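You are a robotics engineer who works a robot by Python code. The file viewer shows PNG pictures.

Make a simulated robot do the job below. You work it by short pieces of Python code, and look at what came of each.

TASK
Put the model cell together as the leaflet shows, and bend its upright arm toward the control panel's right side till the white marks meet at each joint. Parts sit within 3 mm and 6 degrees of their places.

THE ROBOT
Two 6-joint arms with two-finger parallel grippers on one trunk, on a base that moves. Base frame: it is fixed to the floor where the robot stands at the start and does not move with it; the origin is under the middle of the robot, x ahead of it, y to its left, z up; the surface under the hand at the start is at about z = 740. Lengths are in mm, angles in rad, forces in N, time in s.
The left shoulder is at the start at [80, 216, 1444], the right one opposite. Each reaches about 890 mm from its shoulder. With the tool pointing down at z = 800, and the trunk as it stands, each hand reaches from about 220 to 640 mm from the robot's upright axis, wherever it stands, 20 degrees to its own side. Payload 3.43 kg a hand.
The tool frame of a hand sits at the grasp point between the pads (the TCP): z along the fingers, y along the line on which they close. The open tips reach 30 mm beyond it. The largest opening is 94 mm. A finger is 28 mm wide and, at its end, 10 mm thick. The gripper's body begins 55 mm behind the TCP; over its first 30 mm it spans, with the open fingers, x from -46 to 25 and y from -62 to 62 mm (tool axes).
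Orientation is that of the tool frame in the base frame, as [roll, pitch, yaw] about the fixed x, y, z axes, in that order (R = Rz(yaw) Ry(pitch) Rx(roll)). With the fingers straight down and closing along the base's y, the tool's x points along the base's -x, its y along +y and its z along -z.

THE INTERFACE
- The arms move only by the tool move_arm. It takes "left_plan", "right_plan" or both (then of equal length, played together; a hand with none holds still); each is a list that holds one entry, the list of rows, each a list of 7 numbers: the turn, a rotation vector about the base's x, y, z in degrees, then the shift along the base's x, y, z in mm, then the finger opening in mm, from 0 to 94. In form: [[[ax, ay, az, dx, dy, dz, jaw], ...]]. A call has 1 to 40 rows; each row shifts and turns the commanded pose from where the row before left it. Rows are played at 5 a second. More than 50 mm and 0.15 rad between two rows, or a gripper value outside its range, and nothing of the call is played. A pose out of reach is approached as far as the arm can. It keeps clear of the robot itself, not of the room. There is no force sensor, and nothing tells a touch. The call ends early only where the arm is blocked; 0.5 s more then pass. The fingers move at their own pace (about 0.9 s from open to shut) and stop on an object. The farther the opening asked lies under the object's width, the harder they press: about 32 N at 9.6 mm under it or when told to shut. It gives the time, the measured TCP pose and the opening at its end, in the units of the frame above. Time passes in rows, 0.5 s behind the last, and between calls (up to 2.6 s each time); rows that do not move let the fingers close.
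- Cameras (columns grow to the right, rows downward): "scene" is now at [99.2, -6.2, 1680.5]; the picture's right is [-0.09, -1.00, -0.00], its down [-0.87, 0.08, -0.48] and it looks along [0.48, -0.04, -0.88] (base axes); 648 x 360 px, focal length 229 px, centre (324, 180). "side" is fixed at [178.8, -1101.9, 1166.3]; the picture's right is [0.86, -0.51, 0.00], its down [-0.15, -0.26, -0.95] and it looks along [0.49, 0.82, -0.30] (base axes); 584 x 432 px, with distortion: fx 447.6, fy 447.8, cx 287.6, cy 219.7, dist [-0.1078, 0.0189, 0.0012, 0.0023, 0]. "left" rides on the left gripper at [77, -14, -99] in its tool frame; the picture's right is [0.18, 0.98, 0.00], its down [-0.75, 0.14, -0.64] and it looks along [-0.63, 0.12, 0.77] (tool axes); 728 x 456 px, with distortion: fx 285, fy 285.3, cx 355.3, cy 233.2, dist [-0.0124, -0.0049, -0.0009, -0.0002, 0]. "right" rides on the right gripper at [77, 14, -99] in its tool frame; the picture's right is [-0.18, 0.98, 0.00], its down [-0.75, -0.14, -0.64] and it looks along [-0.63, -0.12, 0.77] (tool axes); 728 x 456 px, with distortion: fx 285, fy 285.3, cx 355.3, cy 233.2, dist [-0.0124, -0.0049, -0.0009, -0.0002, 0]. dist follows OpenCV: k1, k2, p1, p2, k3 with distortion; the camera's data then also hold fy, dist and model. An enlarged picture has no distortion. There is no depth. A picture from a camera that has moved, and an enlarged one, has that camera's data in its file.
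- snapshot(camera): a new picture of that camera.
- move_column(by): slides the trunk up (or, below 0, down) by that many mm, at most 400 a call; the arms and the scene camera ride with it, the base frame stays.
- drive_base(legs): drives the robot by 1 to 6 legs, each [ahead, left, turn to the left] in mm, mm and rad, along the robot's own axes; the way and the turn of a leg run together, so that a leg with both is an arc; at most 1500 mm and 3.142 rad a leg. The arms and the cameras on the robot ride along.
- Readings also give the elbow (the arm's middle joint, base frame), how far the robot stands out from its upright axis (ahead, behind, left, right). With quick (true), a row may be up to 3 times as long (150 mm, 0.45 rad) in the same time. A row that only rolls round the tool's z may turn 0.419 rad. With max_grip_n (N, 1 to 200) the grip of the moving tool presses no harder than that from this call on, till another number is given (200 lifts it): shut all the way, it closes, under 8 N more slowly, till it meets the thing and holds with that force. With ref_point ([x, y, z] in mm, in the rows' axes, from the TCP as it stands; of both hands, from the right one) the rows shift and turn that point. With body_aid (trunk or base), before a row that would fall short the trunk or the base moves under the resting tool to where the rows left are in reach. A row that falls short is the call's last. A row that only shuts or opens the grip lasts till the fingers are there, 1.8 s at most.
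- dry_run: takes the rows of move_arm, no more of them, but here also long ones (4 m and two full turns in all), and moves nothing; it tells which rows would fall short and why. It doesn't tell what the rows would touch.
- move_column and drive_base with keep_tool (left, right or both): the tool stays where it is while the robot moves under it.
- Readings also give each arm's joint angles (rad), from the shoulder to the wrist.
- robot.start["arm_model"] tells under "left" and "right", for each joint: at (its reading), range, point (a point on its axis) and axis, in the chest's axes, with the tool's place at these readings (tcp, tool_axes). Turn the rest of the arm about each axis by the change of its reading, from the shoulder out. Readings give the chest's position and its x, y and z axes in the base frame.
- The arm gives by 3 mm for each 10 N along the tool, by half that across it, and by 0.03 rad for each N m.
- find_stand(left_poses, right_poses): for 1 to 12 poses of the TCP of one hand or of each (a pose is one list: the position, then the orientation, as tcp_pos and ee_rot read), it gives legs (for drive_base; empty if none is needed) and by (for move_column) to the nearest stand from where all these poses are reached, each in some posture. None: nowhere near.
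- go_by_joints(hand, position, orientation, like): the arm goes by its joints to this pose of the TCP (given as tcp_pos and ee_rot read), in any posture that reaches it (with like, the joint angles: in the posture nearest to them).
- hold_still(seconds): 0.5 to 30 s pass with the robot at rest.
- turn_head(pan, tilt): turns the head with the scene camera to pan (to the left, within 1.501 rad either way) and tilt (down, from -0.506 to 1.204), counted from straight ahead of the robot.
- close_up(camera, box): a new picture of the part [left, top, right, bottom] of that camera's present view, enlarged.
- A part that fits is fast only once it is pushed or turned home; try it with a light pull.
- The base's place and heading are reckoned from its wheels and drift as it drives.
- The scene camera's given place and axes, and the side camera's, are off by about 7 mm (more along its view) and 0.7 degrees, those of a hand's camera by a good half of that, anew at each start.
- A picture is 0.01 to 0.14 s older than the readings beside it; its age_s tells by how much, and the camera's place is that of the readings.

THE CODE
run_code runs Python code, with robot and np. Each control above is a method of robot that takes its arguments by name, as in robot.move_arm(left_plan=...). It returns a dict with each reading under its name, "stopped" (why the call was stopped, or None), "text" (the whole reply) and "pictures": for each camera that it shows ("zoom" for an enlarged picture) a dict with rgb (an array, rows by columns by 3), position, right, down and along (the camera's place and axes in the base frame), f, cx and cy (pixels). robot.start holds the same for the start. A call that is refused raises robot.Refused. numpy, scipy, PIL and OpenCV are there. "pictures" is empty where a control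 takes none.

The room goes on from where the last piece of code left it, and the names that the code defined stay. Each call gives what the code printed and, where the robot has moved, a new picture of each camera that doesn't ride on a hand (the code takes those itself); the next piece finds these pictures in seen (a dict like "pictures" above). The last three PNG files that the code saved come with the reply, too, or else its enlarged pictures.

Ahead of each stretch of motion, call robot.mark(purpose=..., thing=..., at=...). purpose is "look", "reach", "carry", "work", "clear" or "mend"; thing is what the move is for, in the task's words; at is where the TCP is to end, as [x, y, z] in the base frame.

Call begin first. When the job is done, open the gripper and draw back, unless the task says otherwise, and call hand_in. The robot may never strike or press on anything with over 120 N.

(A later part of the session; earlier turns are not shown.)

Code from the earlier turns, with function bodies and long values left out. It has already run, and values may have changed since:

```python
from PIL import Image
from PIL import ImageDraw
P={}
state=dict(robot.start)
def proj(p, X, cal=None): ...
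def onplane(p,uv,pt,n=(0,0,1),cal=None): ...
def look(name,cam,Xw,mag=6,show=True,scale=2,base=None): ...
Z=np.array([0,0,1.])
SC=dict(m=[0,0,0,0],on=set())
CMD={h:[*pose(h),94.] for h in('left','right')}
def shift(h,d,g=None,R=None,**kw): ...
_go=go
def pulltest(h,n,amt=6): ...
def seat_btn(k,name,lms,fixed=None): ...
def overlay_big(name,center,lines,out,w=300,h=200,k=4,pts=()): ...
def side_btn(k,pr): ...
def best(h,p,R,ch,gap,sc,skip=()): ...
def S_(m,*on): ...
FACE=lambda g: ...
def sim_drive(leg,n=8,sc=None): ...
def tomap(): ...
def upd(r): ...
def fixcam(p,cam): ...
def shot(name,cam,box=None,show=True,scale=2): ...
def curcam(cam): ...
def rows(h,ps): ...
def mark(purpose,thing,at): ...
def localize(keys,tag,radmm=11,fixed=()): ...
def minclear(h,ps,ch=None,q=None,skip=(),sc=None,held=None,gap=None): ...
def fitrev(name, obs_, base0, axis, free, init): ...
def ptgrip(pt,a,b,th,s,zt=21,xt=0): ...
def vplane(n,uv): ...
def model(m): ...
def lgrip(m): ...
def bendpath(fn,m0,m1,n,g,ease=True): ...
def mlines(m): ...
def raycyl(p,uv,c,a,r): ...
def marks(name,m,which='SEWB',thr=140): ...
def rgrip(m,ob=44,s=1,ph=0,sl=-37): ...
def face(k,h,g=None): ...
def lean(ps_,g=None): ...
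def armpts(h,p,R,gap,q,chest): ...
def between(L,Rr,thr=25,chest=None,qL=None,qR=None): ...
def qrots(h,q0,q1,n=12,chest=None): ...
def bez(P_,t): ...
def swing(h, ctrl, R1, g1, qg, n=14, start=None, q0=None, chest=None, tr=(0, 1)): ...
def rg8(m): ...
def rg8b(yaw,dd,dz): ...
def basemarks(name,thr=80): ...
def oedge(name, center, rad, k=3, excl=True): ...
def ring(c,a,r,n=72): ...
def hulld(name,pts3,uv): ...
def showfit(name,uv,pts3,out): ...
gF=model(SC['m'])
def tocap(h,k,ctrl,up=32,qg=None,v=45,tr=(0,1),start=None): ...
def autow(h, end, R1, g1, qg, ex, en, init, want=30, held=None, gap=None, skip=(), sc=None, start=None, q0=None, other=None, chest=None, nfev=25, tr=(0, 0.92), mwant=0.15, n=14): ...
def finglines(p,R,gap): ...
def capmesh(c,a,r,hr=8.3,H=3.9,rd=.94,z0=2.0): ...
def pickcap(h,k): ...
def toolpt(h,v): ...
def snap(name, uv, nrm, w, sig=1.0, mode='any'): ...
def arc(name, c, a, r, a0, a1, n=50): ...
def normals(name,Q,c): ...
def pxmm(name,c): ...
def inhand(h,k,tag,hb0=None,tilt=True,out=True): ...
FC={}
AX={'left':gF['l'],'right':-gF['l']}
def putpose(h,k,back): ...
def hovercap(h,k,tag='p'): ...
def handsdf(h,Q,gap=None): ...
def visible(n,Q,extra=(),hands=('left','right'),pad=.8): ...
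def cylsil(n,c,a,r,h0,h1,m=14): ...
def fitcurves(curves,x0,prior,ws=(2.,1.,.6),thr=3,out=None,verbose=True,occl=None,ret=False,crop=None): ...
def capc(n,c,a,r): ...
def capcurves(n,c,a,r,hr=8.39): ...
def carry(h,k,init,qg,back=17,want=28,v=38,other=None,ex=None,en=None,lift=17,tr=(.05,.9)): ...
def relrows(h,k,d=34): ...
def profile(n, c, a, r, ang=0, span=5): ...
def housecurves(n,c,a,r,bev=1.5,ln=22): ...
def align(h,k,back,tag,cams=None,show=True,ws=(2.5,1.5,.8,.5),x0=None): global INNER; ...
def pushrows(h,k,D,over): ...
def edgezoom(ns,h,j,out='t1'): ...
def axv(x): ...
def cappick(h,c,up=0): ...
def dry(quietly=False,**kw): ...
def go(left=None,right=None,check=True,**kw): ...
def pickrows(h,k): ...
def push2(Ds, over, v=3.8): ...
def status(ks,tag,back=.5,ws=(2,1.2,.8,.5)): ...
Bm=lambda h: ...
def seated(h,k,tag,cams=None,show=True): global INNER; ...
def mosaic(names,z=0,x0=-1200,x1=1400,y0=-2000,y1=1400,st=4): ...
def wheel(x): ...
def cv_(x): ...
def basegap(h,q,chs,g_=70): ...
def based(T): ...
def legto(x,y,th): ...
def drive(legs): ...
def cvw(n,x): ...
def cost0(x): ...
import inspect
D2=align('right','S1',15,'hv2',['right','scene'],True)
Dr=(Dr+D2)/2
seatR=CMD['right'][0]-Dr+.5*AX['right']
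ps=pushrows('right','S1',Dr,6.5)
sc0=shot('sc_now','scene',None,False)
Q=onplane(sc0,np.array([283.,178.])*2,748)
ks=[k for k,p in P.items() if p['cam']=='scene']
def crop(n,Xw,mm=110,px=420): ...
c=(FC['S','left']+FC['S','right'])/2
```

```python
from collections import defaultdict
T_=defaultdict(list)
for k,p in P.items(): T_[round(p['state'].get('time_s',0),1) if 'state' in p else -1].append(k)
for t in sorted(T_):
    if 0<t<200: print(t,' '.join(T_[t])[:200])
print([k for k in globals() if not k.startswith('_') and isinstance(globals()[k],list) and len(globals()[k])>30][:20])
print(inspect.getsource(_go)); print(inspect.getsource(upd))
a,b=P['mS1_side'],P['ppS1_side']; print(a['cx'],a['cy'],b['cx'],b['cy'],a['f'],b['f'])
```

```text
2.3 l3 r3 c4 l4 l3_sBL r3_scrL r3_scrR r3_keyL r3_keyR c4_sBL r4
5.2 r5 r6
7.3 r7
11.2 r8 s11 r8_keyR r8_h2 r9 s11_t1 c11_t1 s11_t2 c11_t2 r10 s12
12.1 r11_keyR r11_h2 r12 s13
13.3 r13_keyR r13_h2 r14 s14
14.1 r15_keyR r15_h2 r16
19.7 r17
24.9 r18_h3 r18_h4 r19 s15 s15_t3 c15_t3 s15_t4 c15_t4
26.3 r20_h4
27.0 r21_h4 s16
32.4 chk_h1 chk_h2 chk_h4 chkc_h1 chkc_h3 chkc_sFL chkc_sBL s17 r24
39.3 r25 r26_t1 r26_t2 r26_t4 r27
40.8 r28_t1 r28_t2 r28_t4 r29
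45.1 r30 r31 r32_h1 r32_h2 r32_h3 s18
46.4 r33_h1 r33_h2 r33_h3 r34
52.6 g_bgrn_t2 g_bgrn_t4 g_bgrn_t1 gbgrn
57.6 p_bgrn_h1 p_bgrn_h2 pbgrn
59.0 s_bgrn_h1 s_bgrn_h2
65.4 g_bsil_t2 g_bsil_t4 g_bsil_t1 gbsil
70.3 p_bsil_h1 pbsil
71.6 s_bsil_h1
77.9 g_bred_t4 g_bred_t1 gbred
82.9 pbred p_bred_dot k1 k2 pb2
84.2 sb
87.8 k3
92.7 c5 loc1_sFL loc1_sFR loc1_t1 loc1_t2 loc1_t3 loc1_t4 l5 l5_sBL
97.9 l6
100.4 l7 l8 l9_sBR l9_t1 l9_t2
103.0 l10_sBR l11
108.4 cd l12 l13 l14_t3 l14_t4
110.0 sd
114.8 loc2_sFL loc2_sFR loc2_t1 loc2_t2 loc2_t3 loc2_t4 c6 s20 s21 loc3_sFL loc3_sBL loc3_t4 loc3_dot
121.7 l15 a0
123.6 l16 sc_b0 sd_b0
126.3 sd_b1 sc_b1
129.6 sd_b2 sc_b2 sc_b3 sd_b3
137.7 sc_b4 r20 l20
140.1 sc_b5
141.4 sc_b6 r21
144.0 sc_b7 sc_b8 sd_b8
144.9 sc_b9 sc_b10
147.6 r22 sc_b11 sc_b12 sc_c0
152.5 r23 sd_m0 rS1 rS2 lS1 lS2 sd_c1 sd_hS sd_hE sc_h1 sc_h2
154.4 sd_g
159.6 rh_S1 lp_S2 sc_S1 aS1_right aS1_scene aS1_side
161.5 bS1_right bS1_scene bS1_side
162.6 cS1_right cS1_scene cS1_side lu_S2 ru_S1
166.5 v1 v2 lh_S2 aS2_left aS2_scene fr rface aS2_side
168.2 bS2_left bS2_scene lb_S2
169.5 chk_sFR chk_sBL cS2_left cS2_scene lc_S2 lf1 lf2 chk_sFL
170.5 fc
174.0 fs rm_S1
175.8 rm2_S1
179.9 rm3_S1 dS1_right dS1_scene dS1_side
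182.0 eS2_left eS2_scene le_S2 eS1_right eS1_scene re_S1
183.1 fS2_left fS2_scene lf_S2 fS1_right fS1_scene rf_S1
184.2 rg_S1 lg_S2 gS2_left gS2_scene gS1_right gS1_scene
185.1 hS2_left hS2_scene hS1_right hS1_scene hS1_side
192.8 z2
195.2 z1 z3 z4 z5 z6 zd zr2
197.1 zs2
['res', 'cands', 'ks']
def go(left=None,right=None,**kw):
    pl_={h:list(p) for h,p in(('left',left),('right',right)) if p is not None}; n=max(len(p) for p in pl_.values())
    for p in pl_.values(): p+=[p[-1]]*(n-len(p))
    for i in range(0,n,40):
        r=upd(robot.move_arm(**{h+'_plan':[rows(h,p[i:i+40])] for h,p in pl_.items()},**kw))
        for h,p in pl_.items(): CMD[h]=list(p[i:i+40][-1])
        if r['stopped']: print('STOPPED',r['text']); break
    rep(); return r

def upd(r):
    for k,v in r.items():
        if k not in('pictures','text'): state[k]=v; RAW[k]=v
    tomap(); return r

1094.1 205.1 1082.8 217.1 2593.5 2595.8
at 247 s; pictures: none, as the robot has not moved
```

```python
for h,names in (('right',['aS1_right','bS1_right','cS1_right','dS1_right','eS1_right','fS1_right','gS1_right','hS1_right','hv2S1_right','ppS1_right']),('left',['aS2_left','bS2_left','cS2_left','eS2_left','fS2_left','gS2_left','hS2_left'])):
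    for n in names:
        s=P[n]['state']; t=np.array(s[h+'_tcp_pos']); B=np.array([gF['d'],Z,AX[h]])
        print(n,round(s['time_s'],1),(B@(t-FC['S',h])).round(2),'gap',s[h+'_finger_gap'],'chest',np.round(s['chest position'],1))
t1=np.hstack([crop(n,FC['S','left'],85,330) for n in ['bS2_scene','cS2_scene','eS2_scene','fS2_scene','gS2_scene','hS2_scene']])
t2=np.hstack([crop(n,FC['S','right'],85,330) for n in ['bS1_scene','cS1_scene','eS1_scene','fS1_scene','gS1_scene','hS1_scene']])
t3=np.hstack([crop('kS2_scene',FC['S','left'],85,330),crop('hv2S1_scene',FC['S','left'],85,330),crop('ppS1_scene',FC['S','left'],85,330),crop('ppS1_scene',FC['S','right'],85,330),crop('mS1_side',FC['S','right'],150,330),crop('ppS1_side',FC['S','right'],150,330)])
Image.fromarray(np.vstack([t1,t2,t3])).save('hist.png')
```

```text
aS1_right 159.6 [-3.27  1.92 50.  ] gap 54.7 chest [  -2.1  -12.2 1299.6]
bS1_right 161.5 [-1.31  1.12 35.2 ] gap 54.7 chest [  -2.1  -13.1 1299.4]
cS1_right 162.6 [-1.29  1.02 35.42] gap 54.7 chest [  -2.8  -11.  1299.6]
dS1_right 179.9 [-2.8  -0.88 50.77] gap 54.4 chest [  -1.5  -11.5 1299.6]
eS1_right 182.0 [-3.11  1.82 35.13] gap 54.5 chest [  -2.5  -13.7 1299.5]
fS1_right 183.1 [-0.58  1.62 35.81] gap 54.2 chest [  -1.    -9.9 1300.9]
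gS1_right 184.2 [-0.99  0.72 34.77] gap 54.2 chest [  -2.9  -12.3 1300.3]
hS1_right 185.1 [-0.08  2.12 34.91] gap 62.5 chest [  -3.1  -12.8 1300.2]
hv2S1_right 243.8 [-4.57  3.82 52.09] gap 54.2 chest [   3.6  -10.3 1298.9]
ppS1_right 245.6 [-3.44  4.92 36.51] gap 54.2 chest [   1.5  -12.7 1298.9]
aS2_left 166.5 [-5.91  4.32 50.19] gap 54.5 chest [  -2.   -10.8 1300.5]
bS2_left 168.2 [-4.76  1.82 36.24] gap 54.5 chest [  -1.1   -9.  1298.7]
cS2_left 169.5 [-4.42  1.52 40.08] gap 54.4 chest [  -1.4  -11.4 1299.6]
eS2_left 182.0 [-5.3   2.52 35.79] gap 54.3 chest [  -2.5  -13.7 1299.5]
fS2_left 183.1 [-4.45  2.22 38.42] gap 54.5 chest [  -1.    -9.9 1300.9]
gS2_left 184.2 [-4.66  2.62 35.12] gap 54.5 chest [  -2.9  -12.3 1300.3]
hS2_left 185.1 [-6.37  1.12 32.55] gap 62.2 chest [  -3.1  -12.8 1300.2]
at 247 s; pictures: hist.png
```

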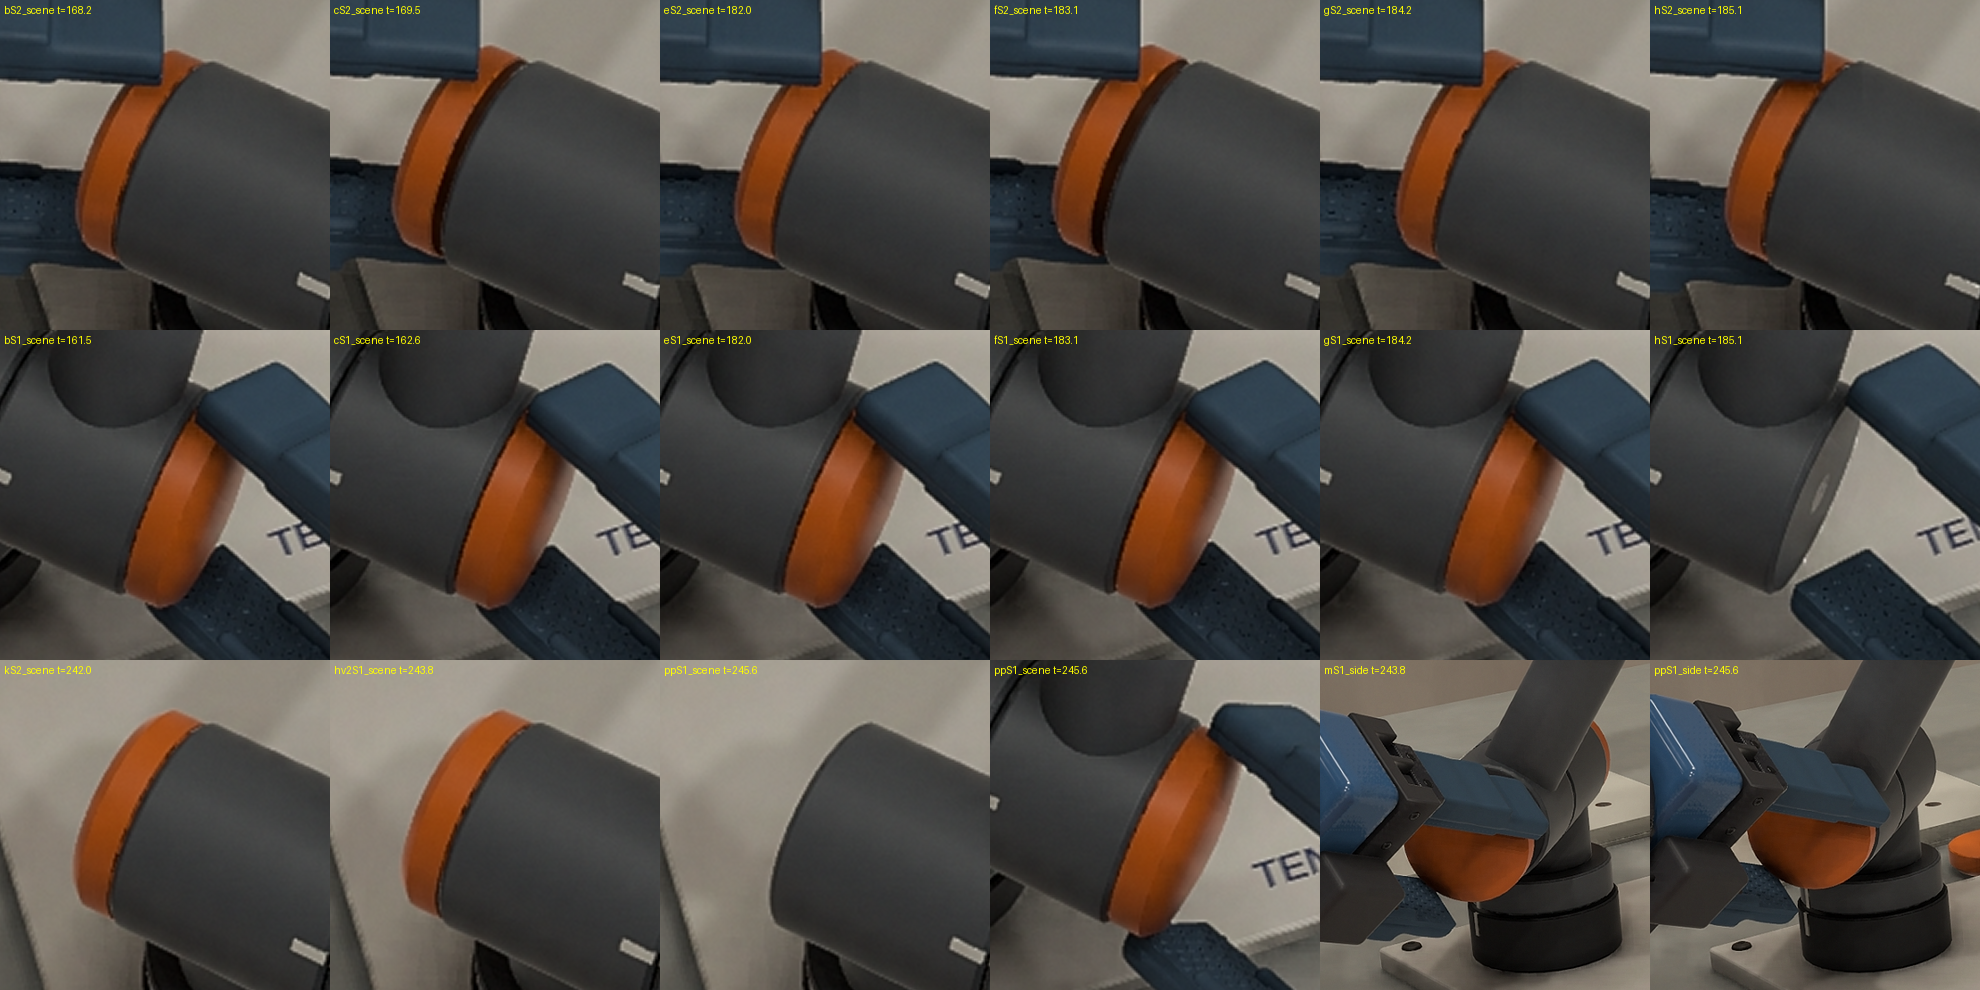

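```python
import cv2
def normimg(n,x0,y0,w,h,f=1400.):
    # picture n re-sampled on a fixed grid of the head camera's own normalized coordinates
    p=P[n]; g=cv2.cvtColor(p['rgb'],cv2.COLOR_RGB2GRAY).astype(np.float32); xs=x0+np.arange(w)/f; ys=y0+np.arange(h)/f
    mx,my=np.meshgrid((xs*p['f']+p['cx']).astype(np.float32),(ys*p['f']+p['cy']).astype(np.float32)); return cv2.remap(g,mx,my,cv2.INTER_CUBIC)
def camn(n,Xw): p=P[n]; uv=proj(p,Xw)/p['scale']; return (uv-[p['cx'],p['cy']])/p['f']
def shiftof(n,ref,Xw,w=70,h=60):
    c=camn(ref,Xw); A=normimg(ref,c[0]-w/2800,c[1]-h/2800,w,h); B=normimg(n,c[0]-w/2800,c[1]-h/2800,w,h)
    M=np.eye(2,3,dtype=np.float32); cc,M=cv2.findTransformECC(A,B,M,cv2.MOTION_TRANSLATION,(3,100,1e-6),None,3); return M[:,2],cc,A,B
ml=(FC['S','left']+FC['S','right'])/2+np.array([0,0,-5.])
print(P['aS1_scene']['right'],P['aS1_scene']['down'],[ (k,P[k].get('along')) for k in('aS1_scene','hS1_scene')])
for ref,names in(('aS1_scene',['bS1_scene','cS1_scene','aS2_scene','bS2_scene','cS2_scene','dS1_scene','eS1_scene','fS1_scene','gS1_scene','hS1_scene']),('hv2S1_scene',['kS2_scene','mS1_scene','ppS1_scene'])):
    Xw=ml-22*gF['d']-18*Z
    for n in names:
        try: s,cc,A,B=shiftof(n,ref,Xw,90,90); print(n,(s/1400*900).round(2),round(cc,3))
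        except Exception as e: print(n,'x',str(e)[:50])
Image.fromarray(np.hstack([A,B]).clip(0,255).astype(np.uint8)).resize((720,360)).save('q.png')
```

```text
[-0.09 -1.    0.  ] [-0.87  0.08 -0.48] [('aS1_scene', array([ 0.48, -0.04, -0.88])), ('hS1_scene', array([ 0.48, -0.04, -0.88]))]
bS1_scene [-1.09 -0.27] 0.982
cS1_scene [1.11 0.21] 0.987
aS2_scene [ 0.06 -0.1 ] 0.978
bS2_scene [2.08 0.55] 0.979
cS2_scene [-0.74 -0.12] 0.977
dS1_scene [ 0.02 -0.1 ] 0.994
eS1_scene [-1.58 -0.03] 0.983
fS1_scene [1.14 0.26] 0.985
gS1_scene [ 0.21 -0.11] 0.983
hS1_scene [ 0.08 -0.04] 0.986
kS2_scene [ 0.61 -0.12] 0.979
mS1_scene [ 0.01 -0.  ] 1.0
ppS1_scene [-1.76 -0.47] 0.985
at 247 s; pictures: q.png
```

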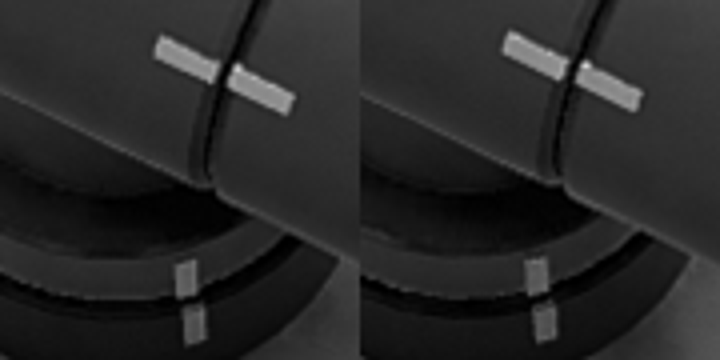

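```python
XF=ml-22*gF['d']-18*Z
def force(ref,tag,Xw=None):
    Xw=XF if Xw is None else Xw; n='F_'+tag; look(n,'scene',Xw,6,False); s,cc,_,_=shiftof(n,ref,Xw,90,90); s=s/1400*900
    print('trunk shift',s.round(2),'~ net force toward the left %.0f N'%(-s[0]*10),'cc',round(cc,3)); return s
force('hv2S1_scene','p0')
ps=shift('right',8.8*AX['right'],v=4,acc=3); print(len(ps))
mark('work','large orange cap',ps[-1][0]); go(right=ps+[ps[-1]])
force('hv2S1_scene','p1'); st_=status({'right':'S1'},'pq')
Image.fromarray(np.hstack([crop(n,FC['S','right'],85,500) for n in ['ppS1_scene','pqS1_scene','ppS1_right','pqS1_right']])).save('hist.png')
```

```text
trunk shift [-1.73 -0.46] ~ net force toward the left 17 N cc 0.984
3
left [ 557.9  342.8 1128.5] err [ 0.9  -0.38 -0.95] [0.01 0.13 0.1 ] gap 60.7 q [ 0.24  0.42  2.31 -0.01 -1.87  0.  ]
right [ 395.2 -102.1  844.4] err [ 1.07  1.06 -0.6 ] [0.18 0.29 0.01] gap 54.2 q [-0.08 -0.58  2.1   0.88 -0.58  1.28]
chest [3.7, -8.9, 1298.5] t 247.7 stopped None
trunk shift [1.39 0.13] ~ net force toward the left -14 N cc 0.988
right err along axis -1.47
fit [-0.53  1.35  1.41  1.71  0.95  0.15  1.35  0.42 -0.76] n [49, 36, 0, 0, 21, 35, 5, 0, 14, 1, 0] med res 0.031
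S1 cap offset d,z,axial [-0.53  1.35  1.41] tilt 0.2
fit [ 0.01  0.05 -0.58 -0.02 -0.06] n [50, 35] med res 0.03
rpq_S1 in tool [14.48  0.06 33.5 ] [-0.55  0.   -0.83]
at 248 s; pictures: scene, side, hist.png
```

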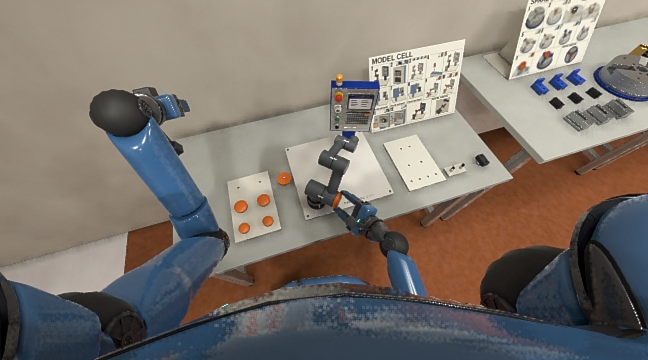

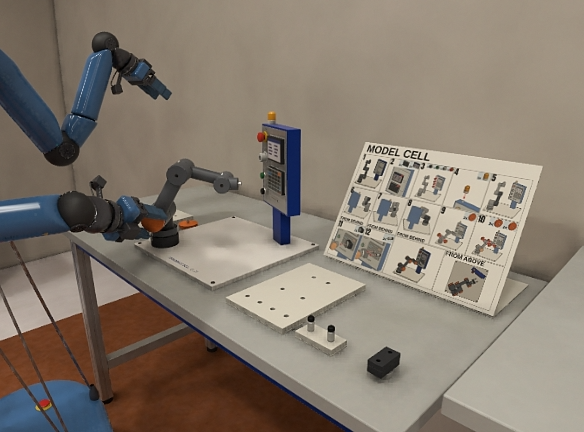

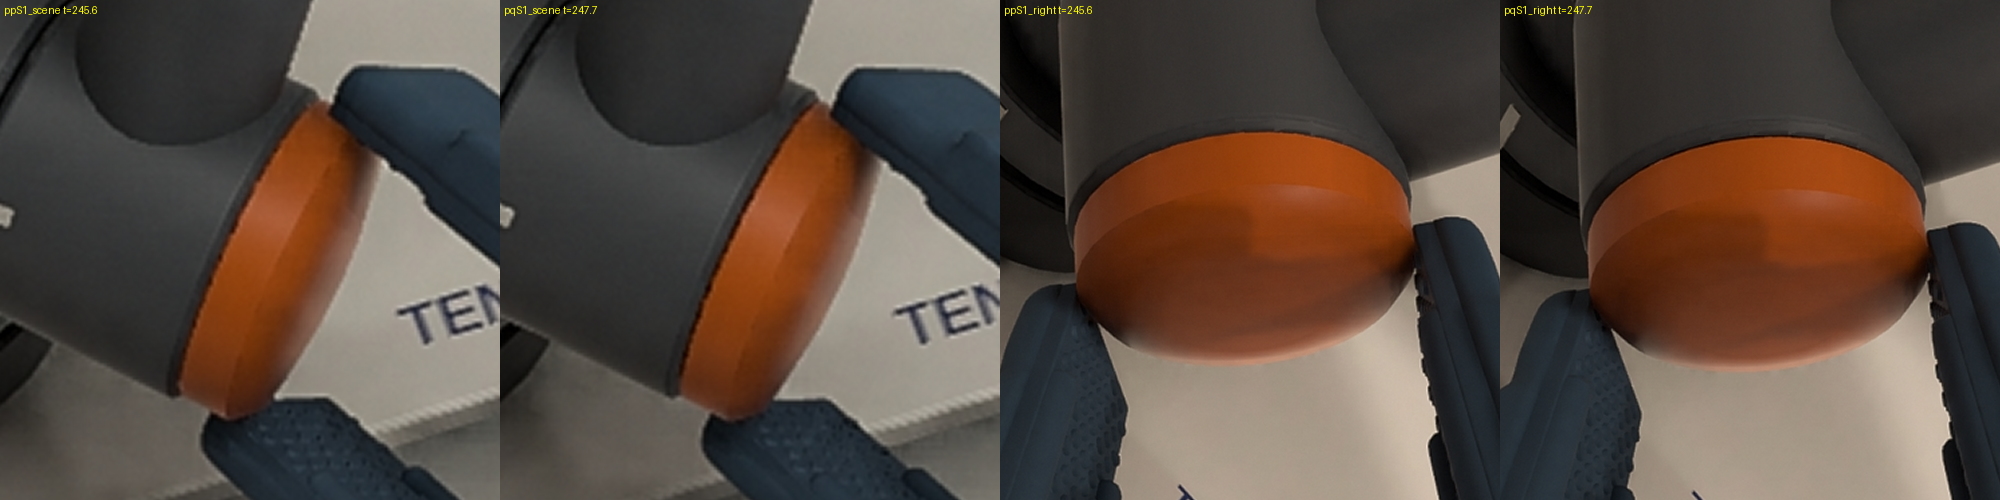

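```python
ps=shift('right',-3.8*AX['right'],v=4,acc=3)
go(right=ps); force('hv2S1_scene','p2')
p,R,g=CMD['right']
ps=[(p,R,g)]*4+[(p+1.*AX['right'],R,g),(p+2.*AX['right'],R,g)]
mark('work','large orange cap',ps[-1][0]); go(right=ps,max_grip_n=1)
force('hv2S1_scene','p3'); st_=status({'right':'S1'},'pr')
Image.fromarray(np.hstack([crop(n,FC['S','right'],85,500) for n in ['pqS1_scene','prS1_scene','pqS1_right','prS1_right']])).save('hist.png')
```

```text
left [ 557.6  341.  1127.9] err [ 0.6  -2.18 -1.55] [0.01 0.13 0.04] gap 60.7 q [ 0.24  0.42  2.31 -0.01 -1.87  0.  ]
right [ 395.2 -102.1  844.4] err [-0.91 -2.18 -0.6 ] [0.18 0.29 0.01] gap 54.2 q [-0.09 -0.57  2.1   0.87 -0.58  1.29]
chest [2.3, -10.7, 1298.8] t 248.4 stopped None
trunk shift [-0.32 -0.36] ~ net force toward the left 3 N cc 0.984
left [ 556.7  343.7 1127.7] err [-0.3   0.52 -1.75] [0.01 0.13 0.04] gap 60.7 q [ 0.24  0.42  2.31 -0.01 -1.87  0.  ]
right [ 395.5 -101.7  844.7] err [ 0.43 -0.07 -0.3 ] [-0.18  0.09  0.11] gap 55.7 q [-0.09 -0.57  2.1   0.87 -0.59  1.28]
chest [2.4, -8.7, 1300.1] t 249.7 stopped None
trunk shift [ 0.11 -0.22] ~ net force toward the left -1 N cc 0.983
right err along axis -0.16
fit [-0.21 -0.75  0.6   1.84 -0.08  1.63  1.12  0.06 -0.49] n [48, 34, 0, 0, 11, 36, 5, 0, 14, 1, 0] med res 0.039
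S1 cap offset d,z,axial [-0.21 -0.75  0.6 ] tilt 0.36
fit [-0.33 -0.03 -0.62  0.14  0.39] n [50, 38] med res 0.025
rpr_S1 in tool [14.14 -0.02 33.46] [-0.55 -0.01 -0.83]
at 250 s; pictures: scene, side, hist.png
```

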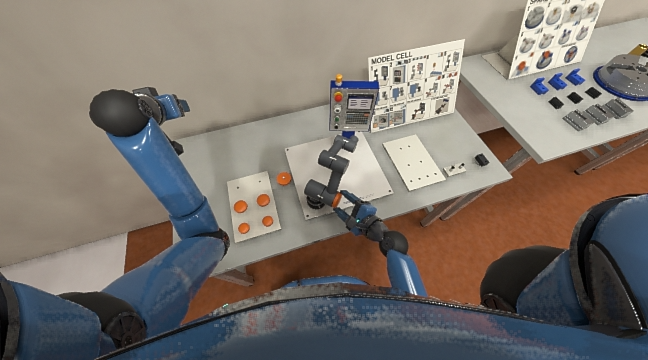

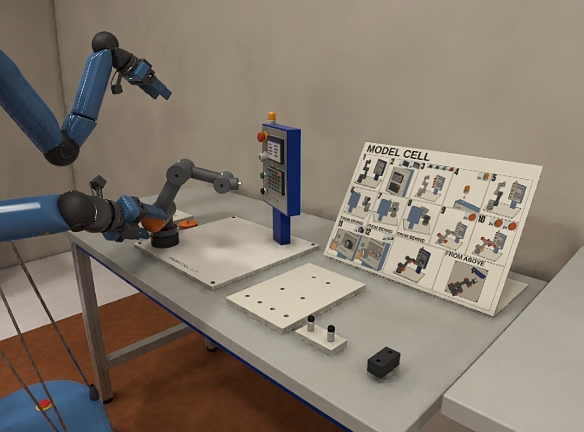

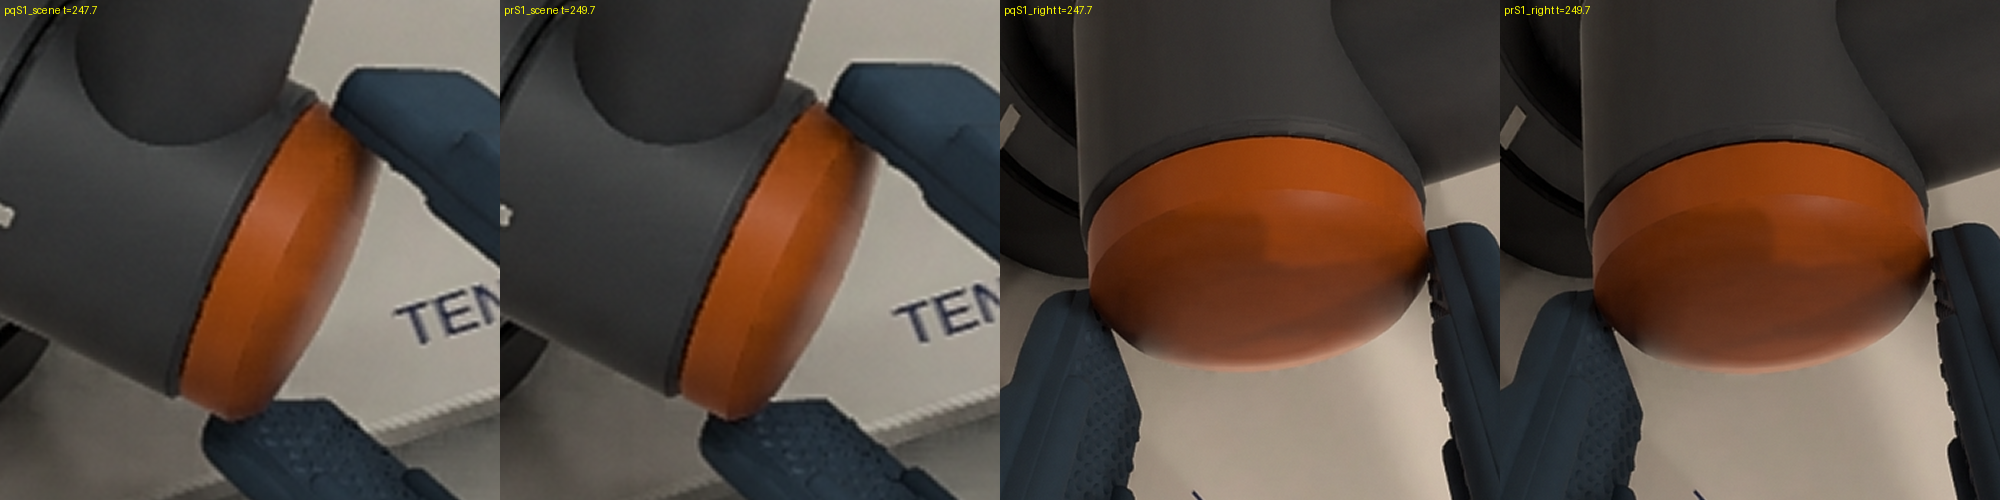

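```python
def rawcrop(n,c,hw,px=640,gam=.6):
    p=P[n]; f=px/(2*hw); xs=c[0]-hw+np.arange(px)/f; ys=c[1]-hw+np.arange(px)/f
    mx,my=np.meshgrid((xs*p['f']+p['cx']).astype(np.float32),(ys*p['f']+p['cy']).astype(np.float32)); im=cv2.remap(p['rgb'],mx,my,cv2.INTER_CUBIC)
    im=Image.fromarray((255*(im/255.)**gam).astype(np.uint8)); d=ImageDraw.Draw(im); d.text((4,4),n,fill=(255,255,0))
    for k in range(1,8): d.line([(0,k*px/8),(12,k*px/8)],fill=(0,255,255)); d.line([(px/2-6,k*px/8),(px/2+6,k*px/8)],fill=(0,255,255))
    return np.array(im)
look('ps_right','right',FC['S','right'],2.3,False); look('ps_scene','scene',FC['S','right'],6,False); look('ps_side','side',FC['S','right'],6,False)
force('hv2S1_scene','p4')
c=camn('ppS1_right',FC['S','right']+28*lean(45)*0+np.array([0,0,0.])); 
top=camn('ppS1_right',FC['S','right']-28*lean(45))
print(c,top,camn('ppS1_right',FC['S','right']+28*lean(45)))
cs=camn('ppS1_scene',FC['S','right'])
Image.fromarray(np.vstack([np.hstack([rawcrop(n,top,.09,480) for n in['ppS1_right','pqS1_right','prS1_right','ps_right']]),np.hstack([rawcrop(n,cs,.03,480) for n in['ppS1_scene','pqS1_scene','prS1_scene','ps_scene']])])).save('hist.png')
```

```text
trunk shift [ 0.13 -0.2 ] ~ net force toward the left -1 N cc 0.982
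[-0.03 -0.25] [ 0.   -0.17] [-0.07 -0.36]
at 250 s; pictures: hist.png
```

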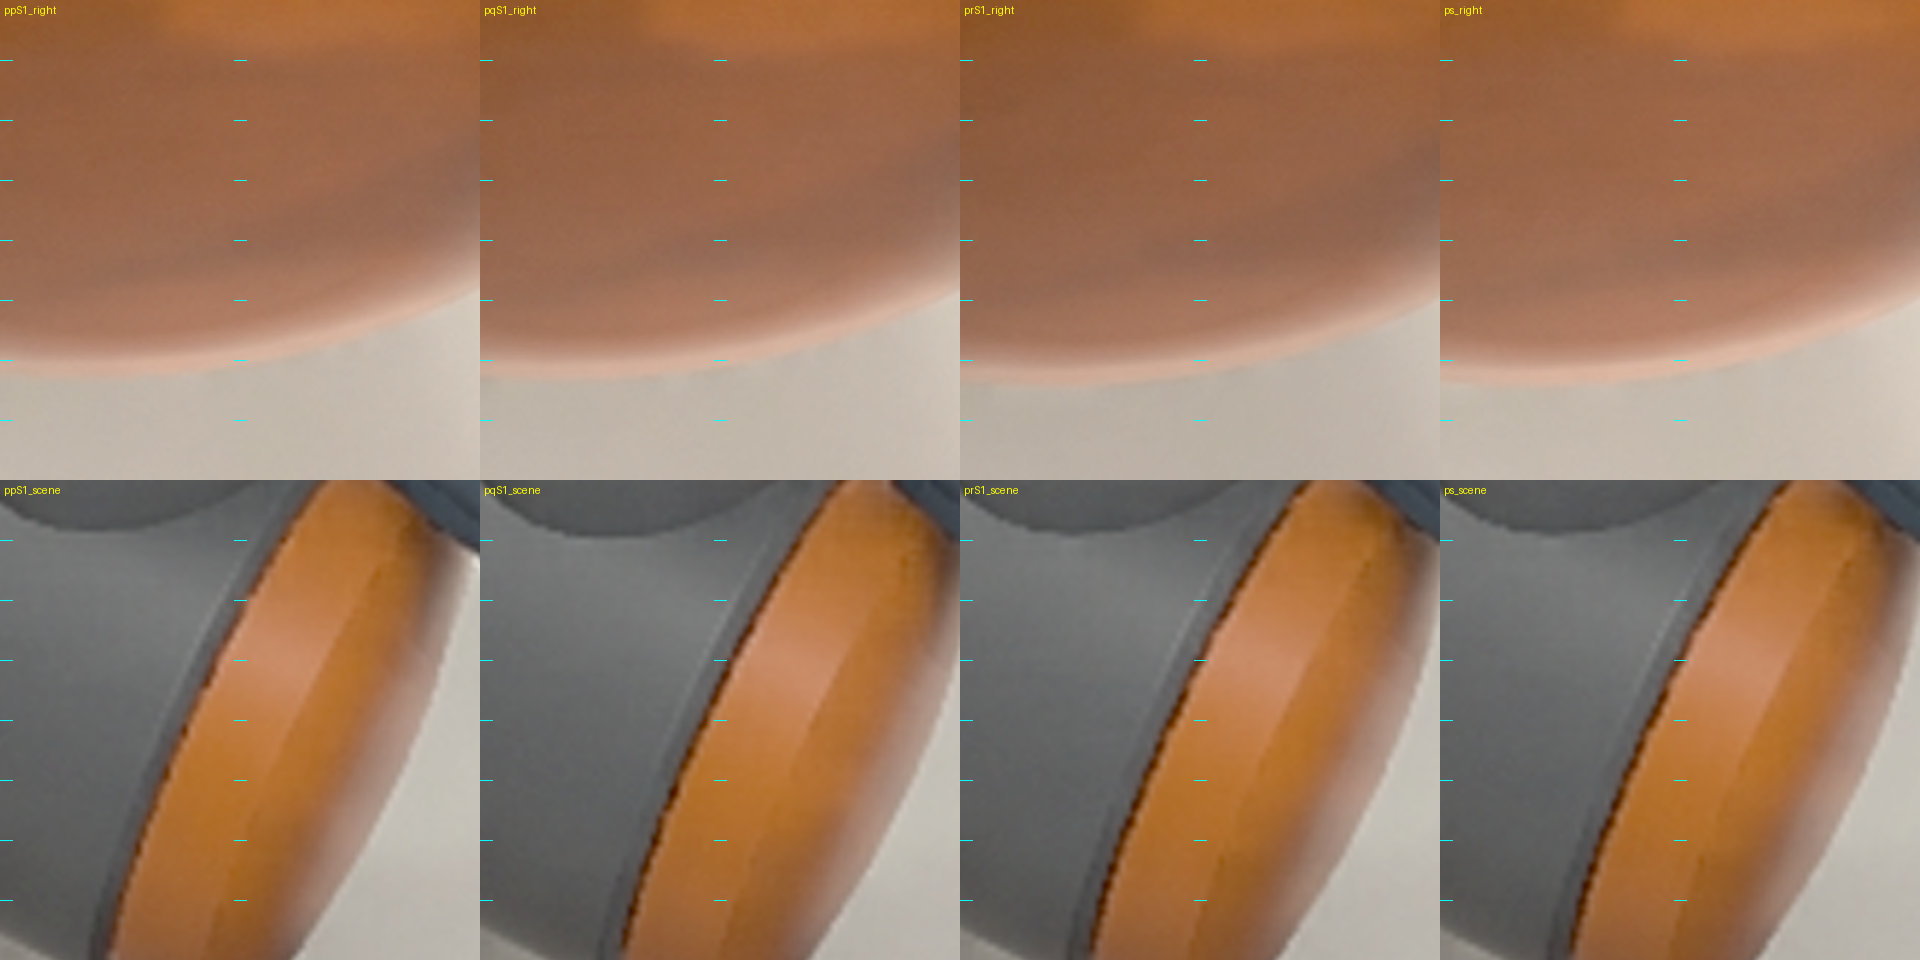

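```python
p,R,g=CMD['right']
ps=[(p+1.1*AX['right'],R,g),(p+2.2*AX['right'],R,g)]
go(right=ps)
force('hv2S1_scene','p5'); st_=status({'right':'S1'},'pt')
top=camn('ppS1_right',FC['S','right']+28*lean(45))
Image.fromarray(np.vstack([np.hstack([rawcrop(n,top,.09,480) for n in['ppS1_right','pqS1_right','prS1_right','ptS1_right']]),np.hstack([rawcrop(n,cs,.045,480) for n in['ppS1_scene','pqS1_scene','prS1_scene','ptS1_scene']])])).save('hist.png')
```

```text
left [ 557.   343.9 1127.5] err [-0.    0.72 -1.95] [-0.03  0.12 -0.  ] gap 60.7 q [ 0.24  0.42  2.31 -0.01 -1.87  0.  ]
right [ 394.2 -102.7  846.1] err [0.28 0.8  1.1 ] [-0.25  0.12  0.43] gap 55.6 q [-0.07 -0.58  2.11  0.88 -0.6   1.27]
chest [2.7, -8.3, 1300.1] t 250.8 stopped None
trunk shift [ 0.75 -0.03] ~ net force toward the left -8 N cc 0.987
right err along axis -0.83
fit [-0.81  1.5   1.64  0.76  1.82 -0.73  2.12  0.18 -2.5 ] n [50, 35, 14, 0, 17, 36, 5, 1, 14, 1, 0] med res 0.062
S1 cap offset d,z,axial [-0.81  1.5   1.64] tilt 0.68
fit [0.01 0.04 0.27 0.01 0.45] n [50, 35] med res 0.027
rpt_S1 in tool [14.48  0.05 34.35] [-0.55 -0.01 -0.83]
at 251 s; pictures: scene, side, hist.png
```

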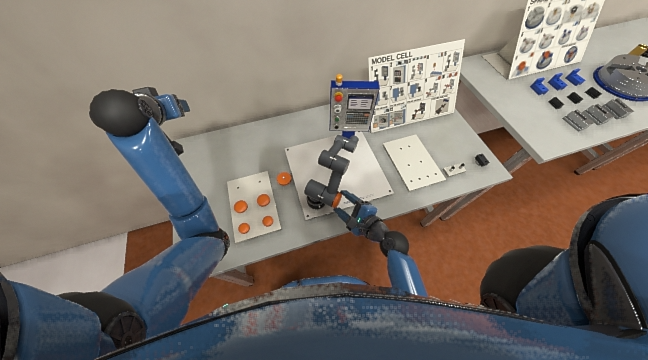

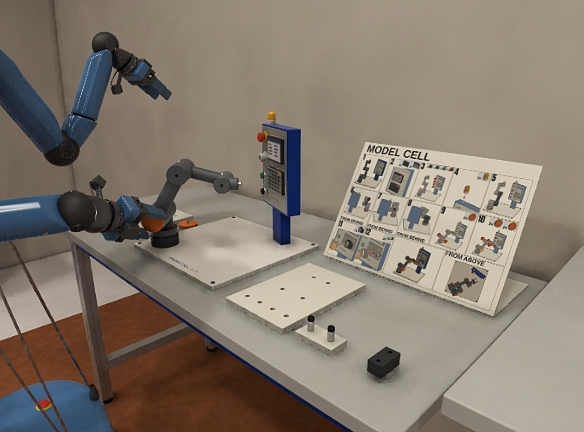

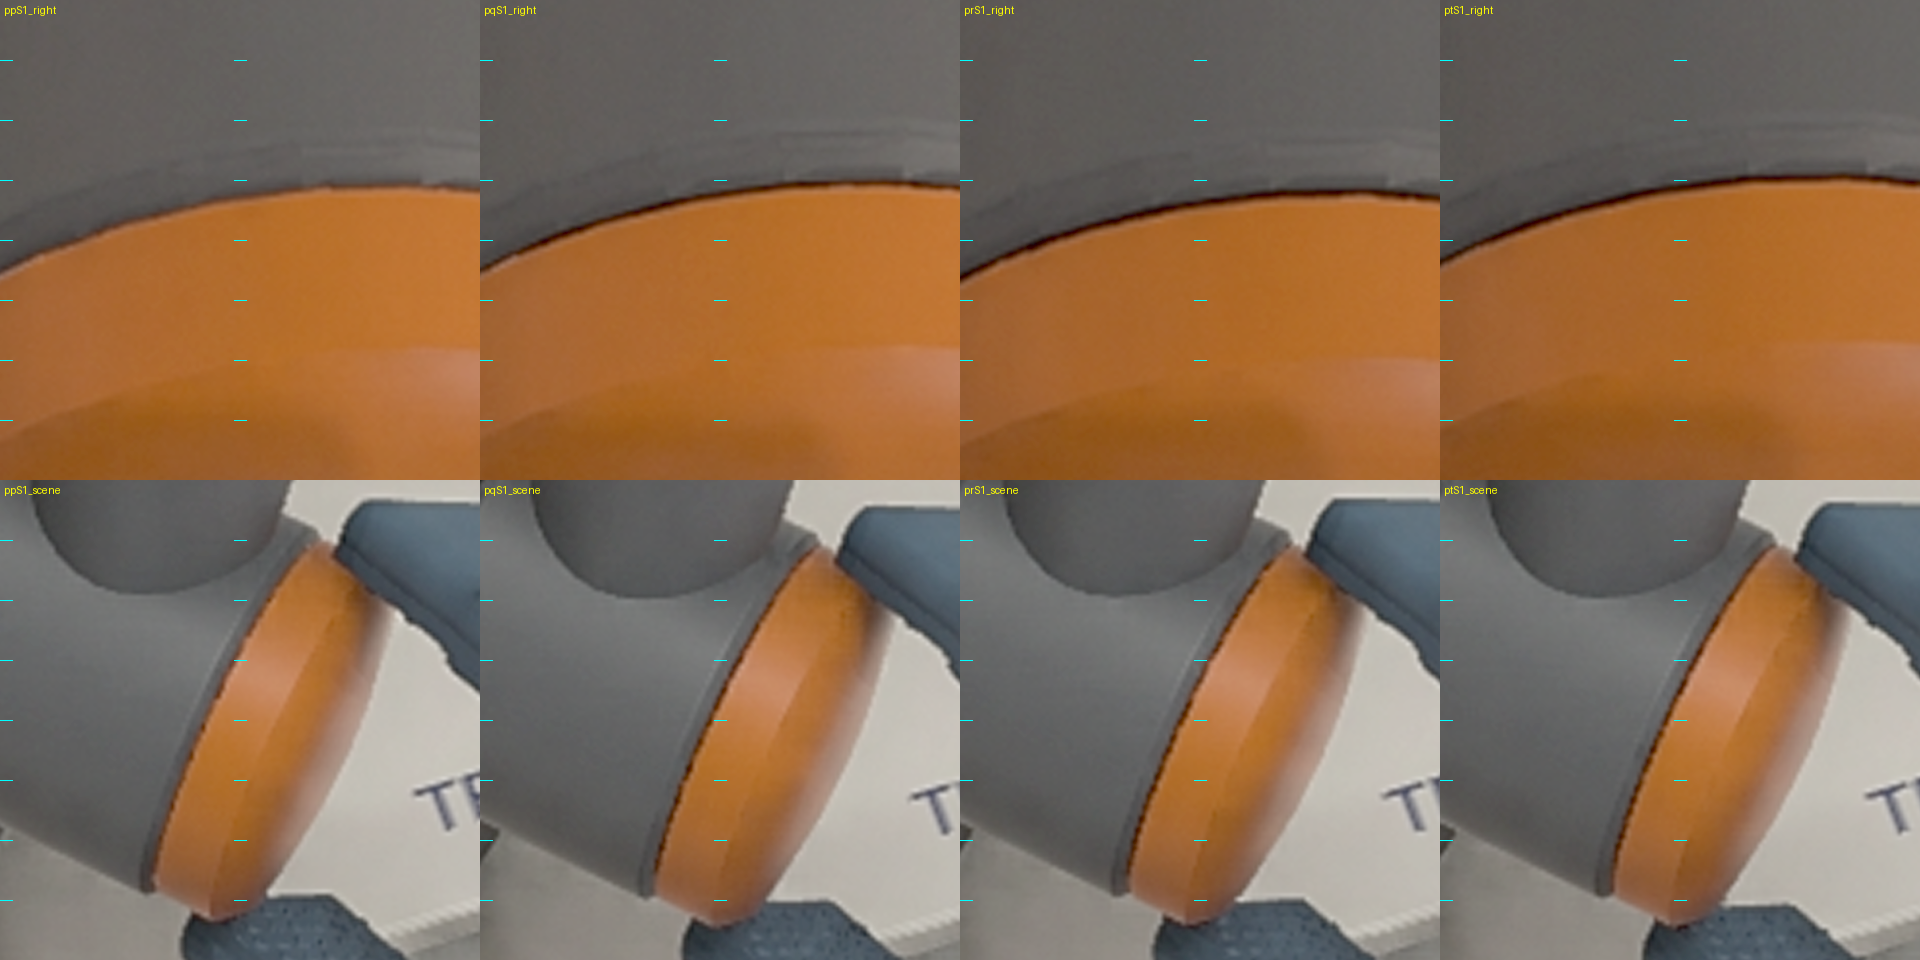

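```python
p,R,g=CMD['right']
mark('clear','large orange cap',p); go(right=[(p,R,68.)])
force('hv2S1_scene','p6'); look('pu_right','right',FC['S','right'],2.3,False); look('pu_scene','scene',FC['S','right'],6,False)
Image.fromarray(np.hstack([crop(n,FC['S','right'],110,600) for n in ['pu_scene','pu_right']])).save('hist.png')
```

```text
left [ 556.9  343.4 1127.6] err [-0.1   0.22 -1.85] [0.01 0.13 0.04] gap 60.7 q [ 0.24  0.42  2.31 -0.01 -1.87  0.  ]
right [ 394.1 -103.2  845.1] err [0.18 0.3  0.1 ] [-0.31  0.15 -0.05] gap 67.4 q [-0.08 -0.58  2.11  0.87 -0.58  1.29]
chest [2.5, -8.7, 1300.1] t 251.6 stopped None
trunk shift [ 0.01 -0.18] ~ net force toward the left -0 N cc 0.985
at 252 s; pictures: scene, side, hist.png
```

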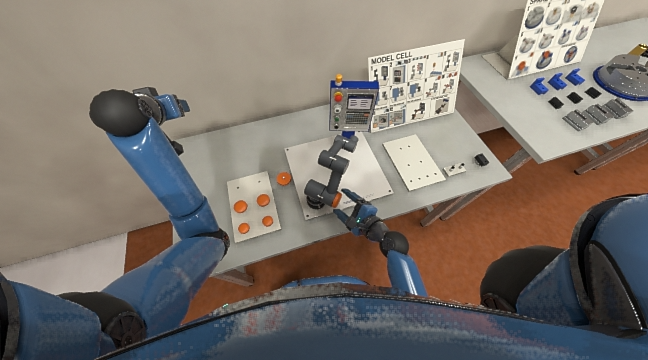

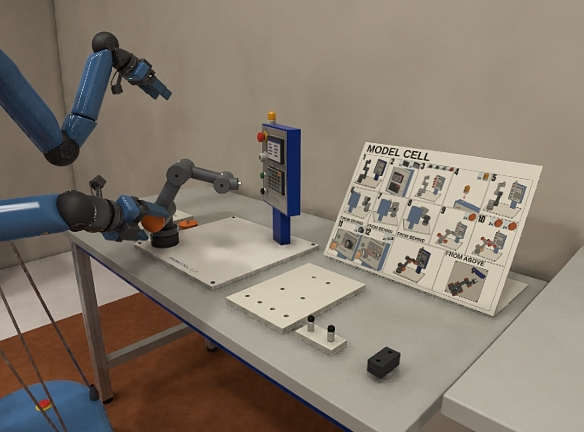

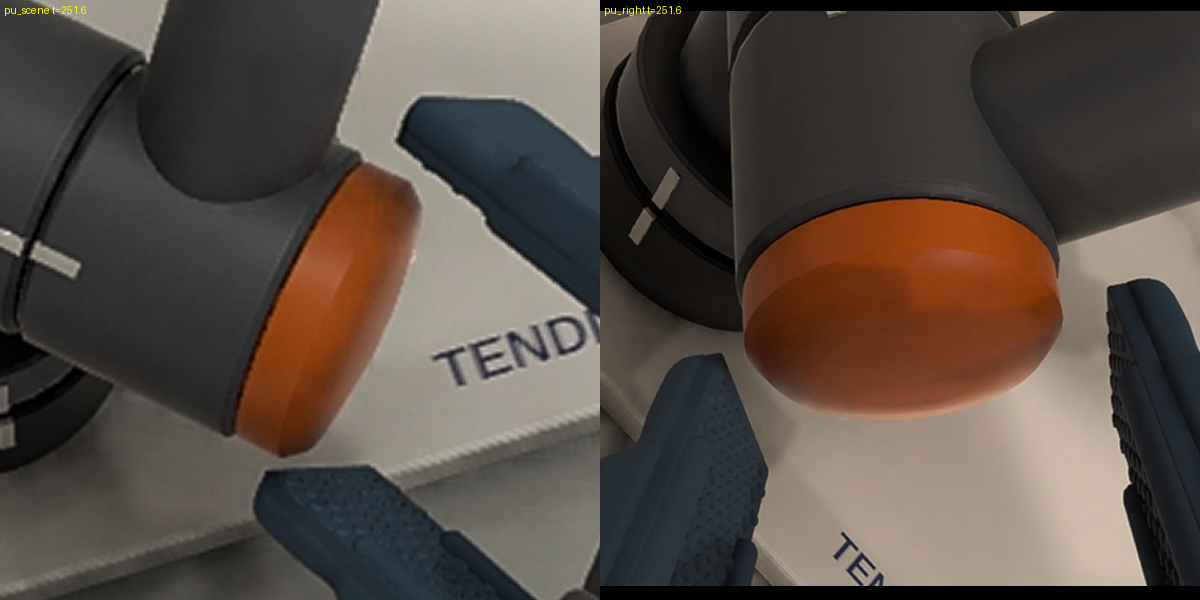

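```python
SC['on']|={'SR'}; SC['on']-={'SL'}
shot('lf9','side',[430,200,528,272],True,2)
shot('lf11','side',[322,215,420,290],True,2)
shot('lf9s','scene',[405,55,465,110],True,2)
```

```text
at 252 s; pictures: lf9.png, lf11.png, lf9s.png
```

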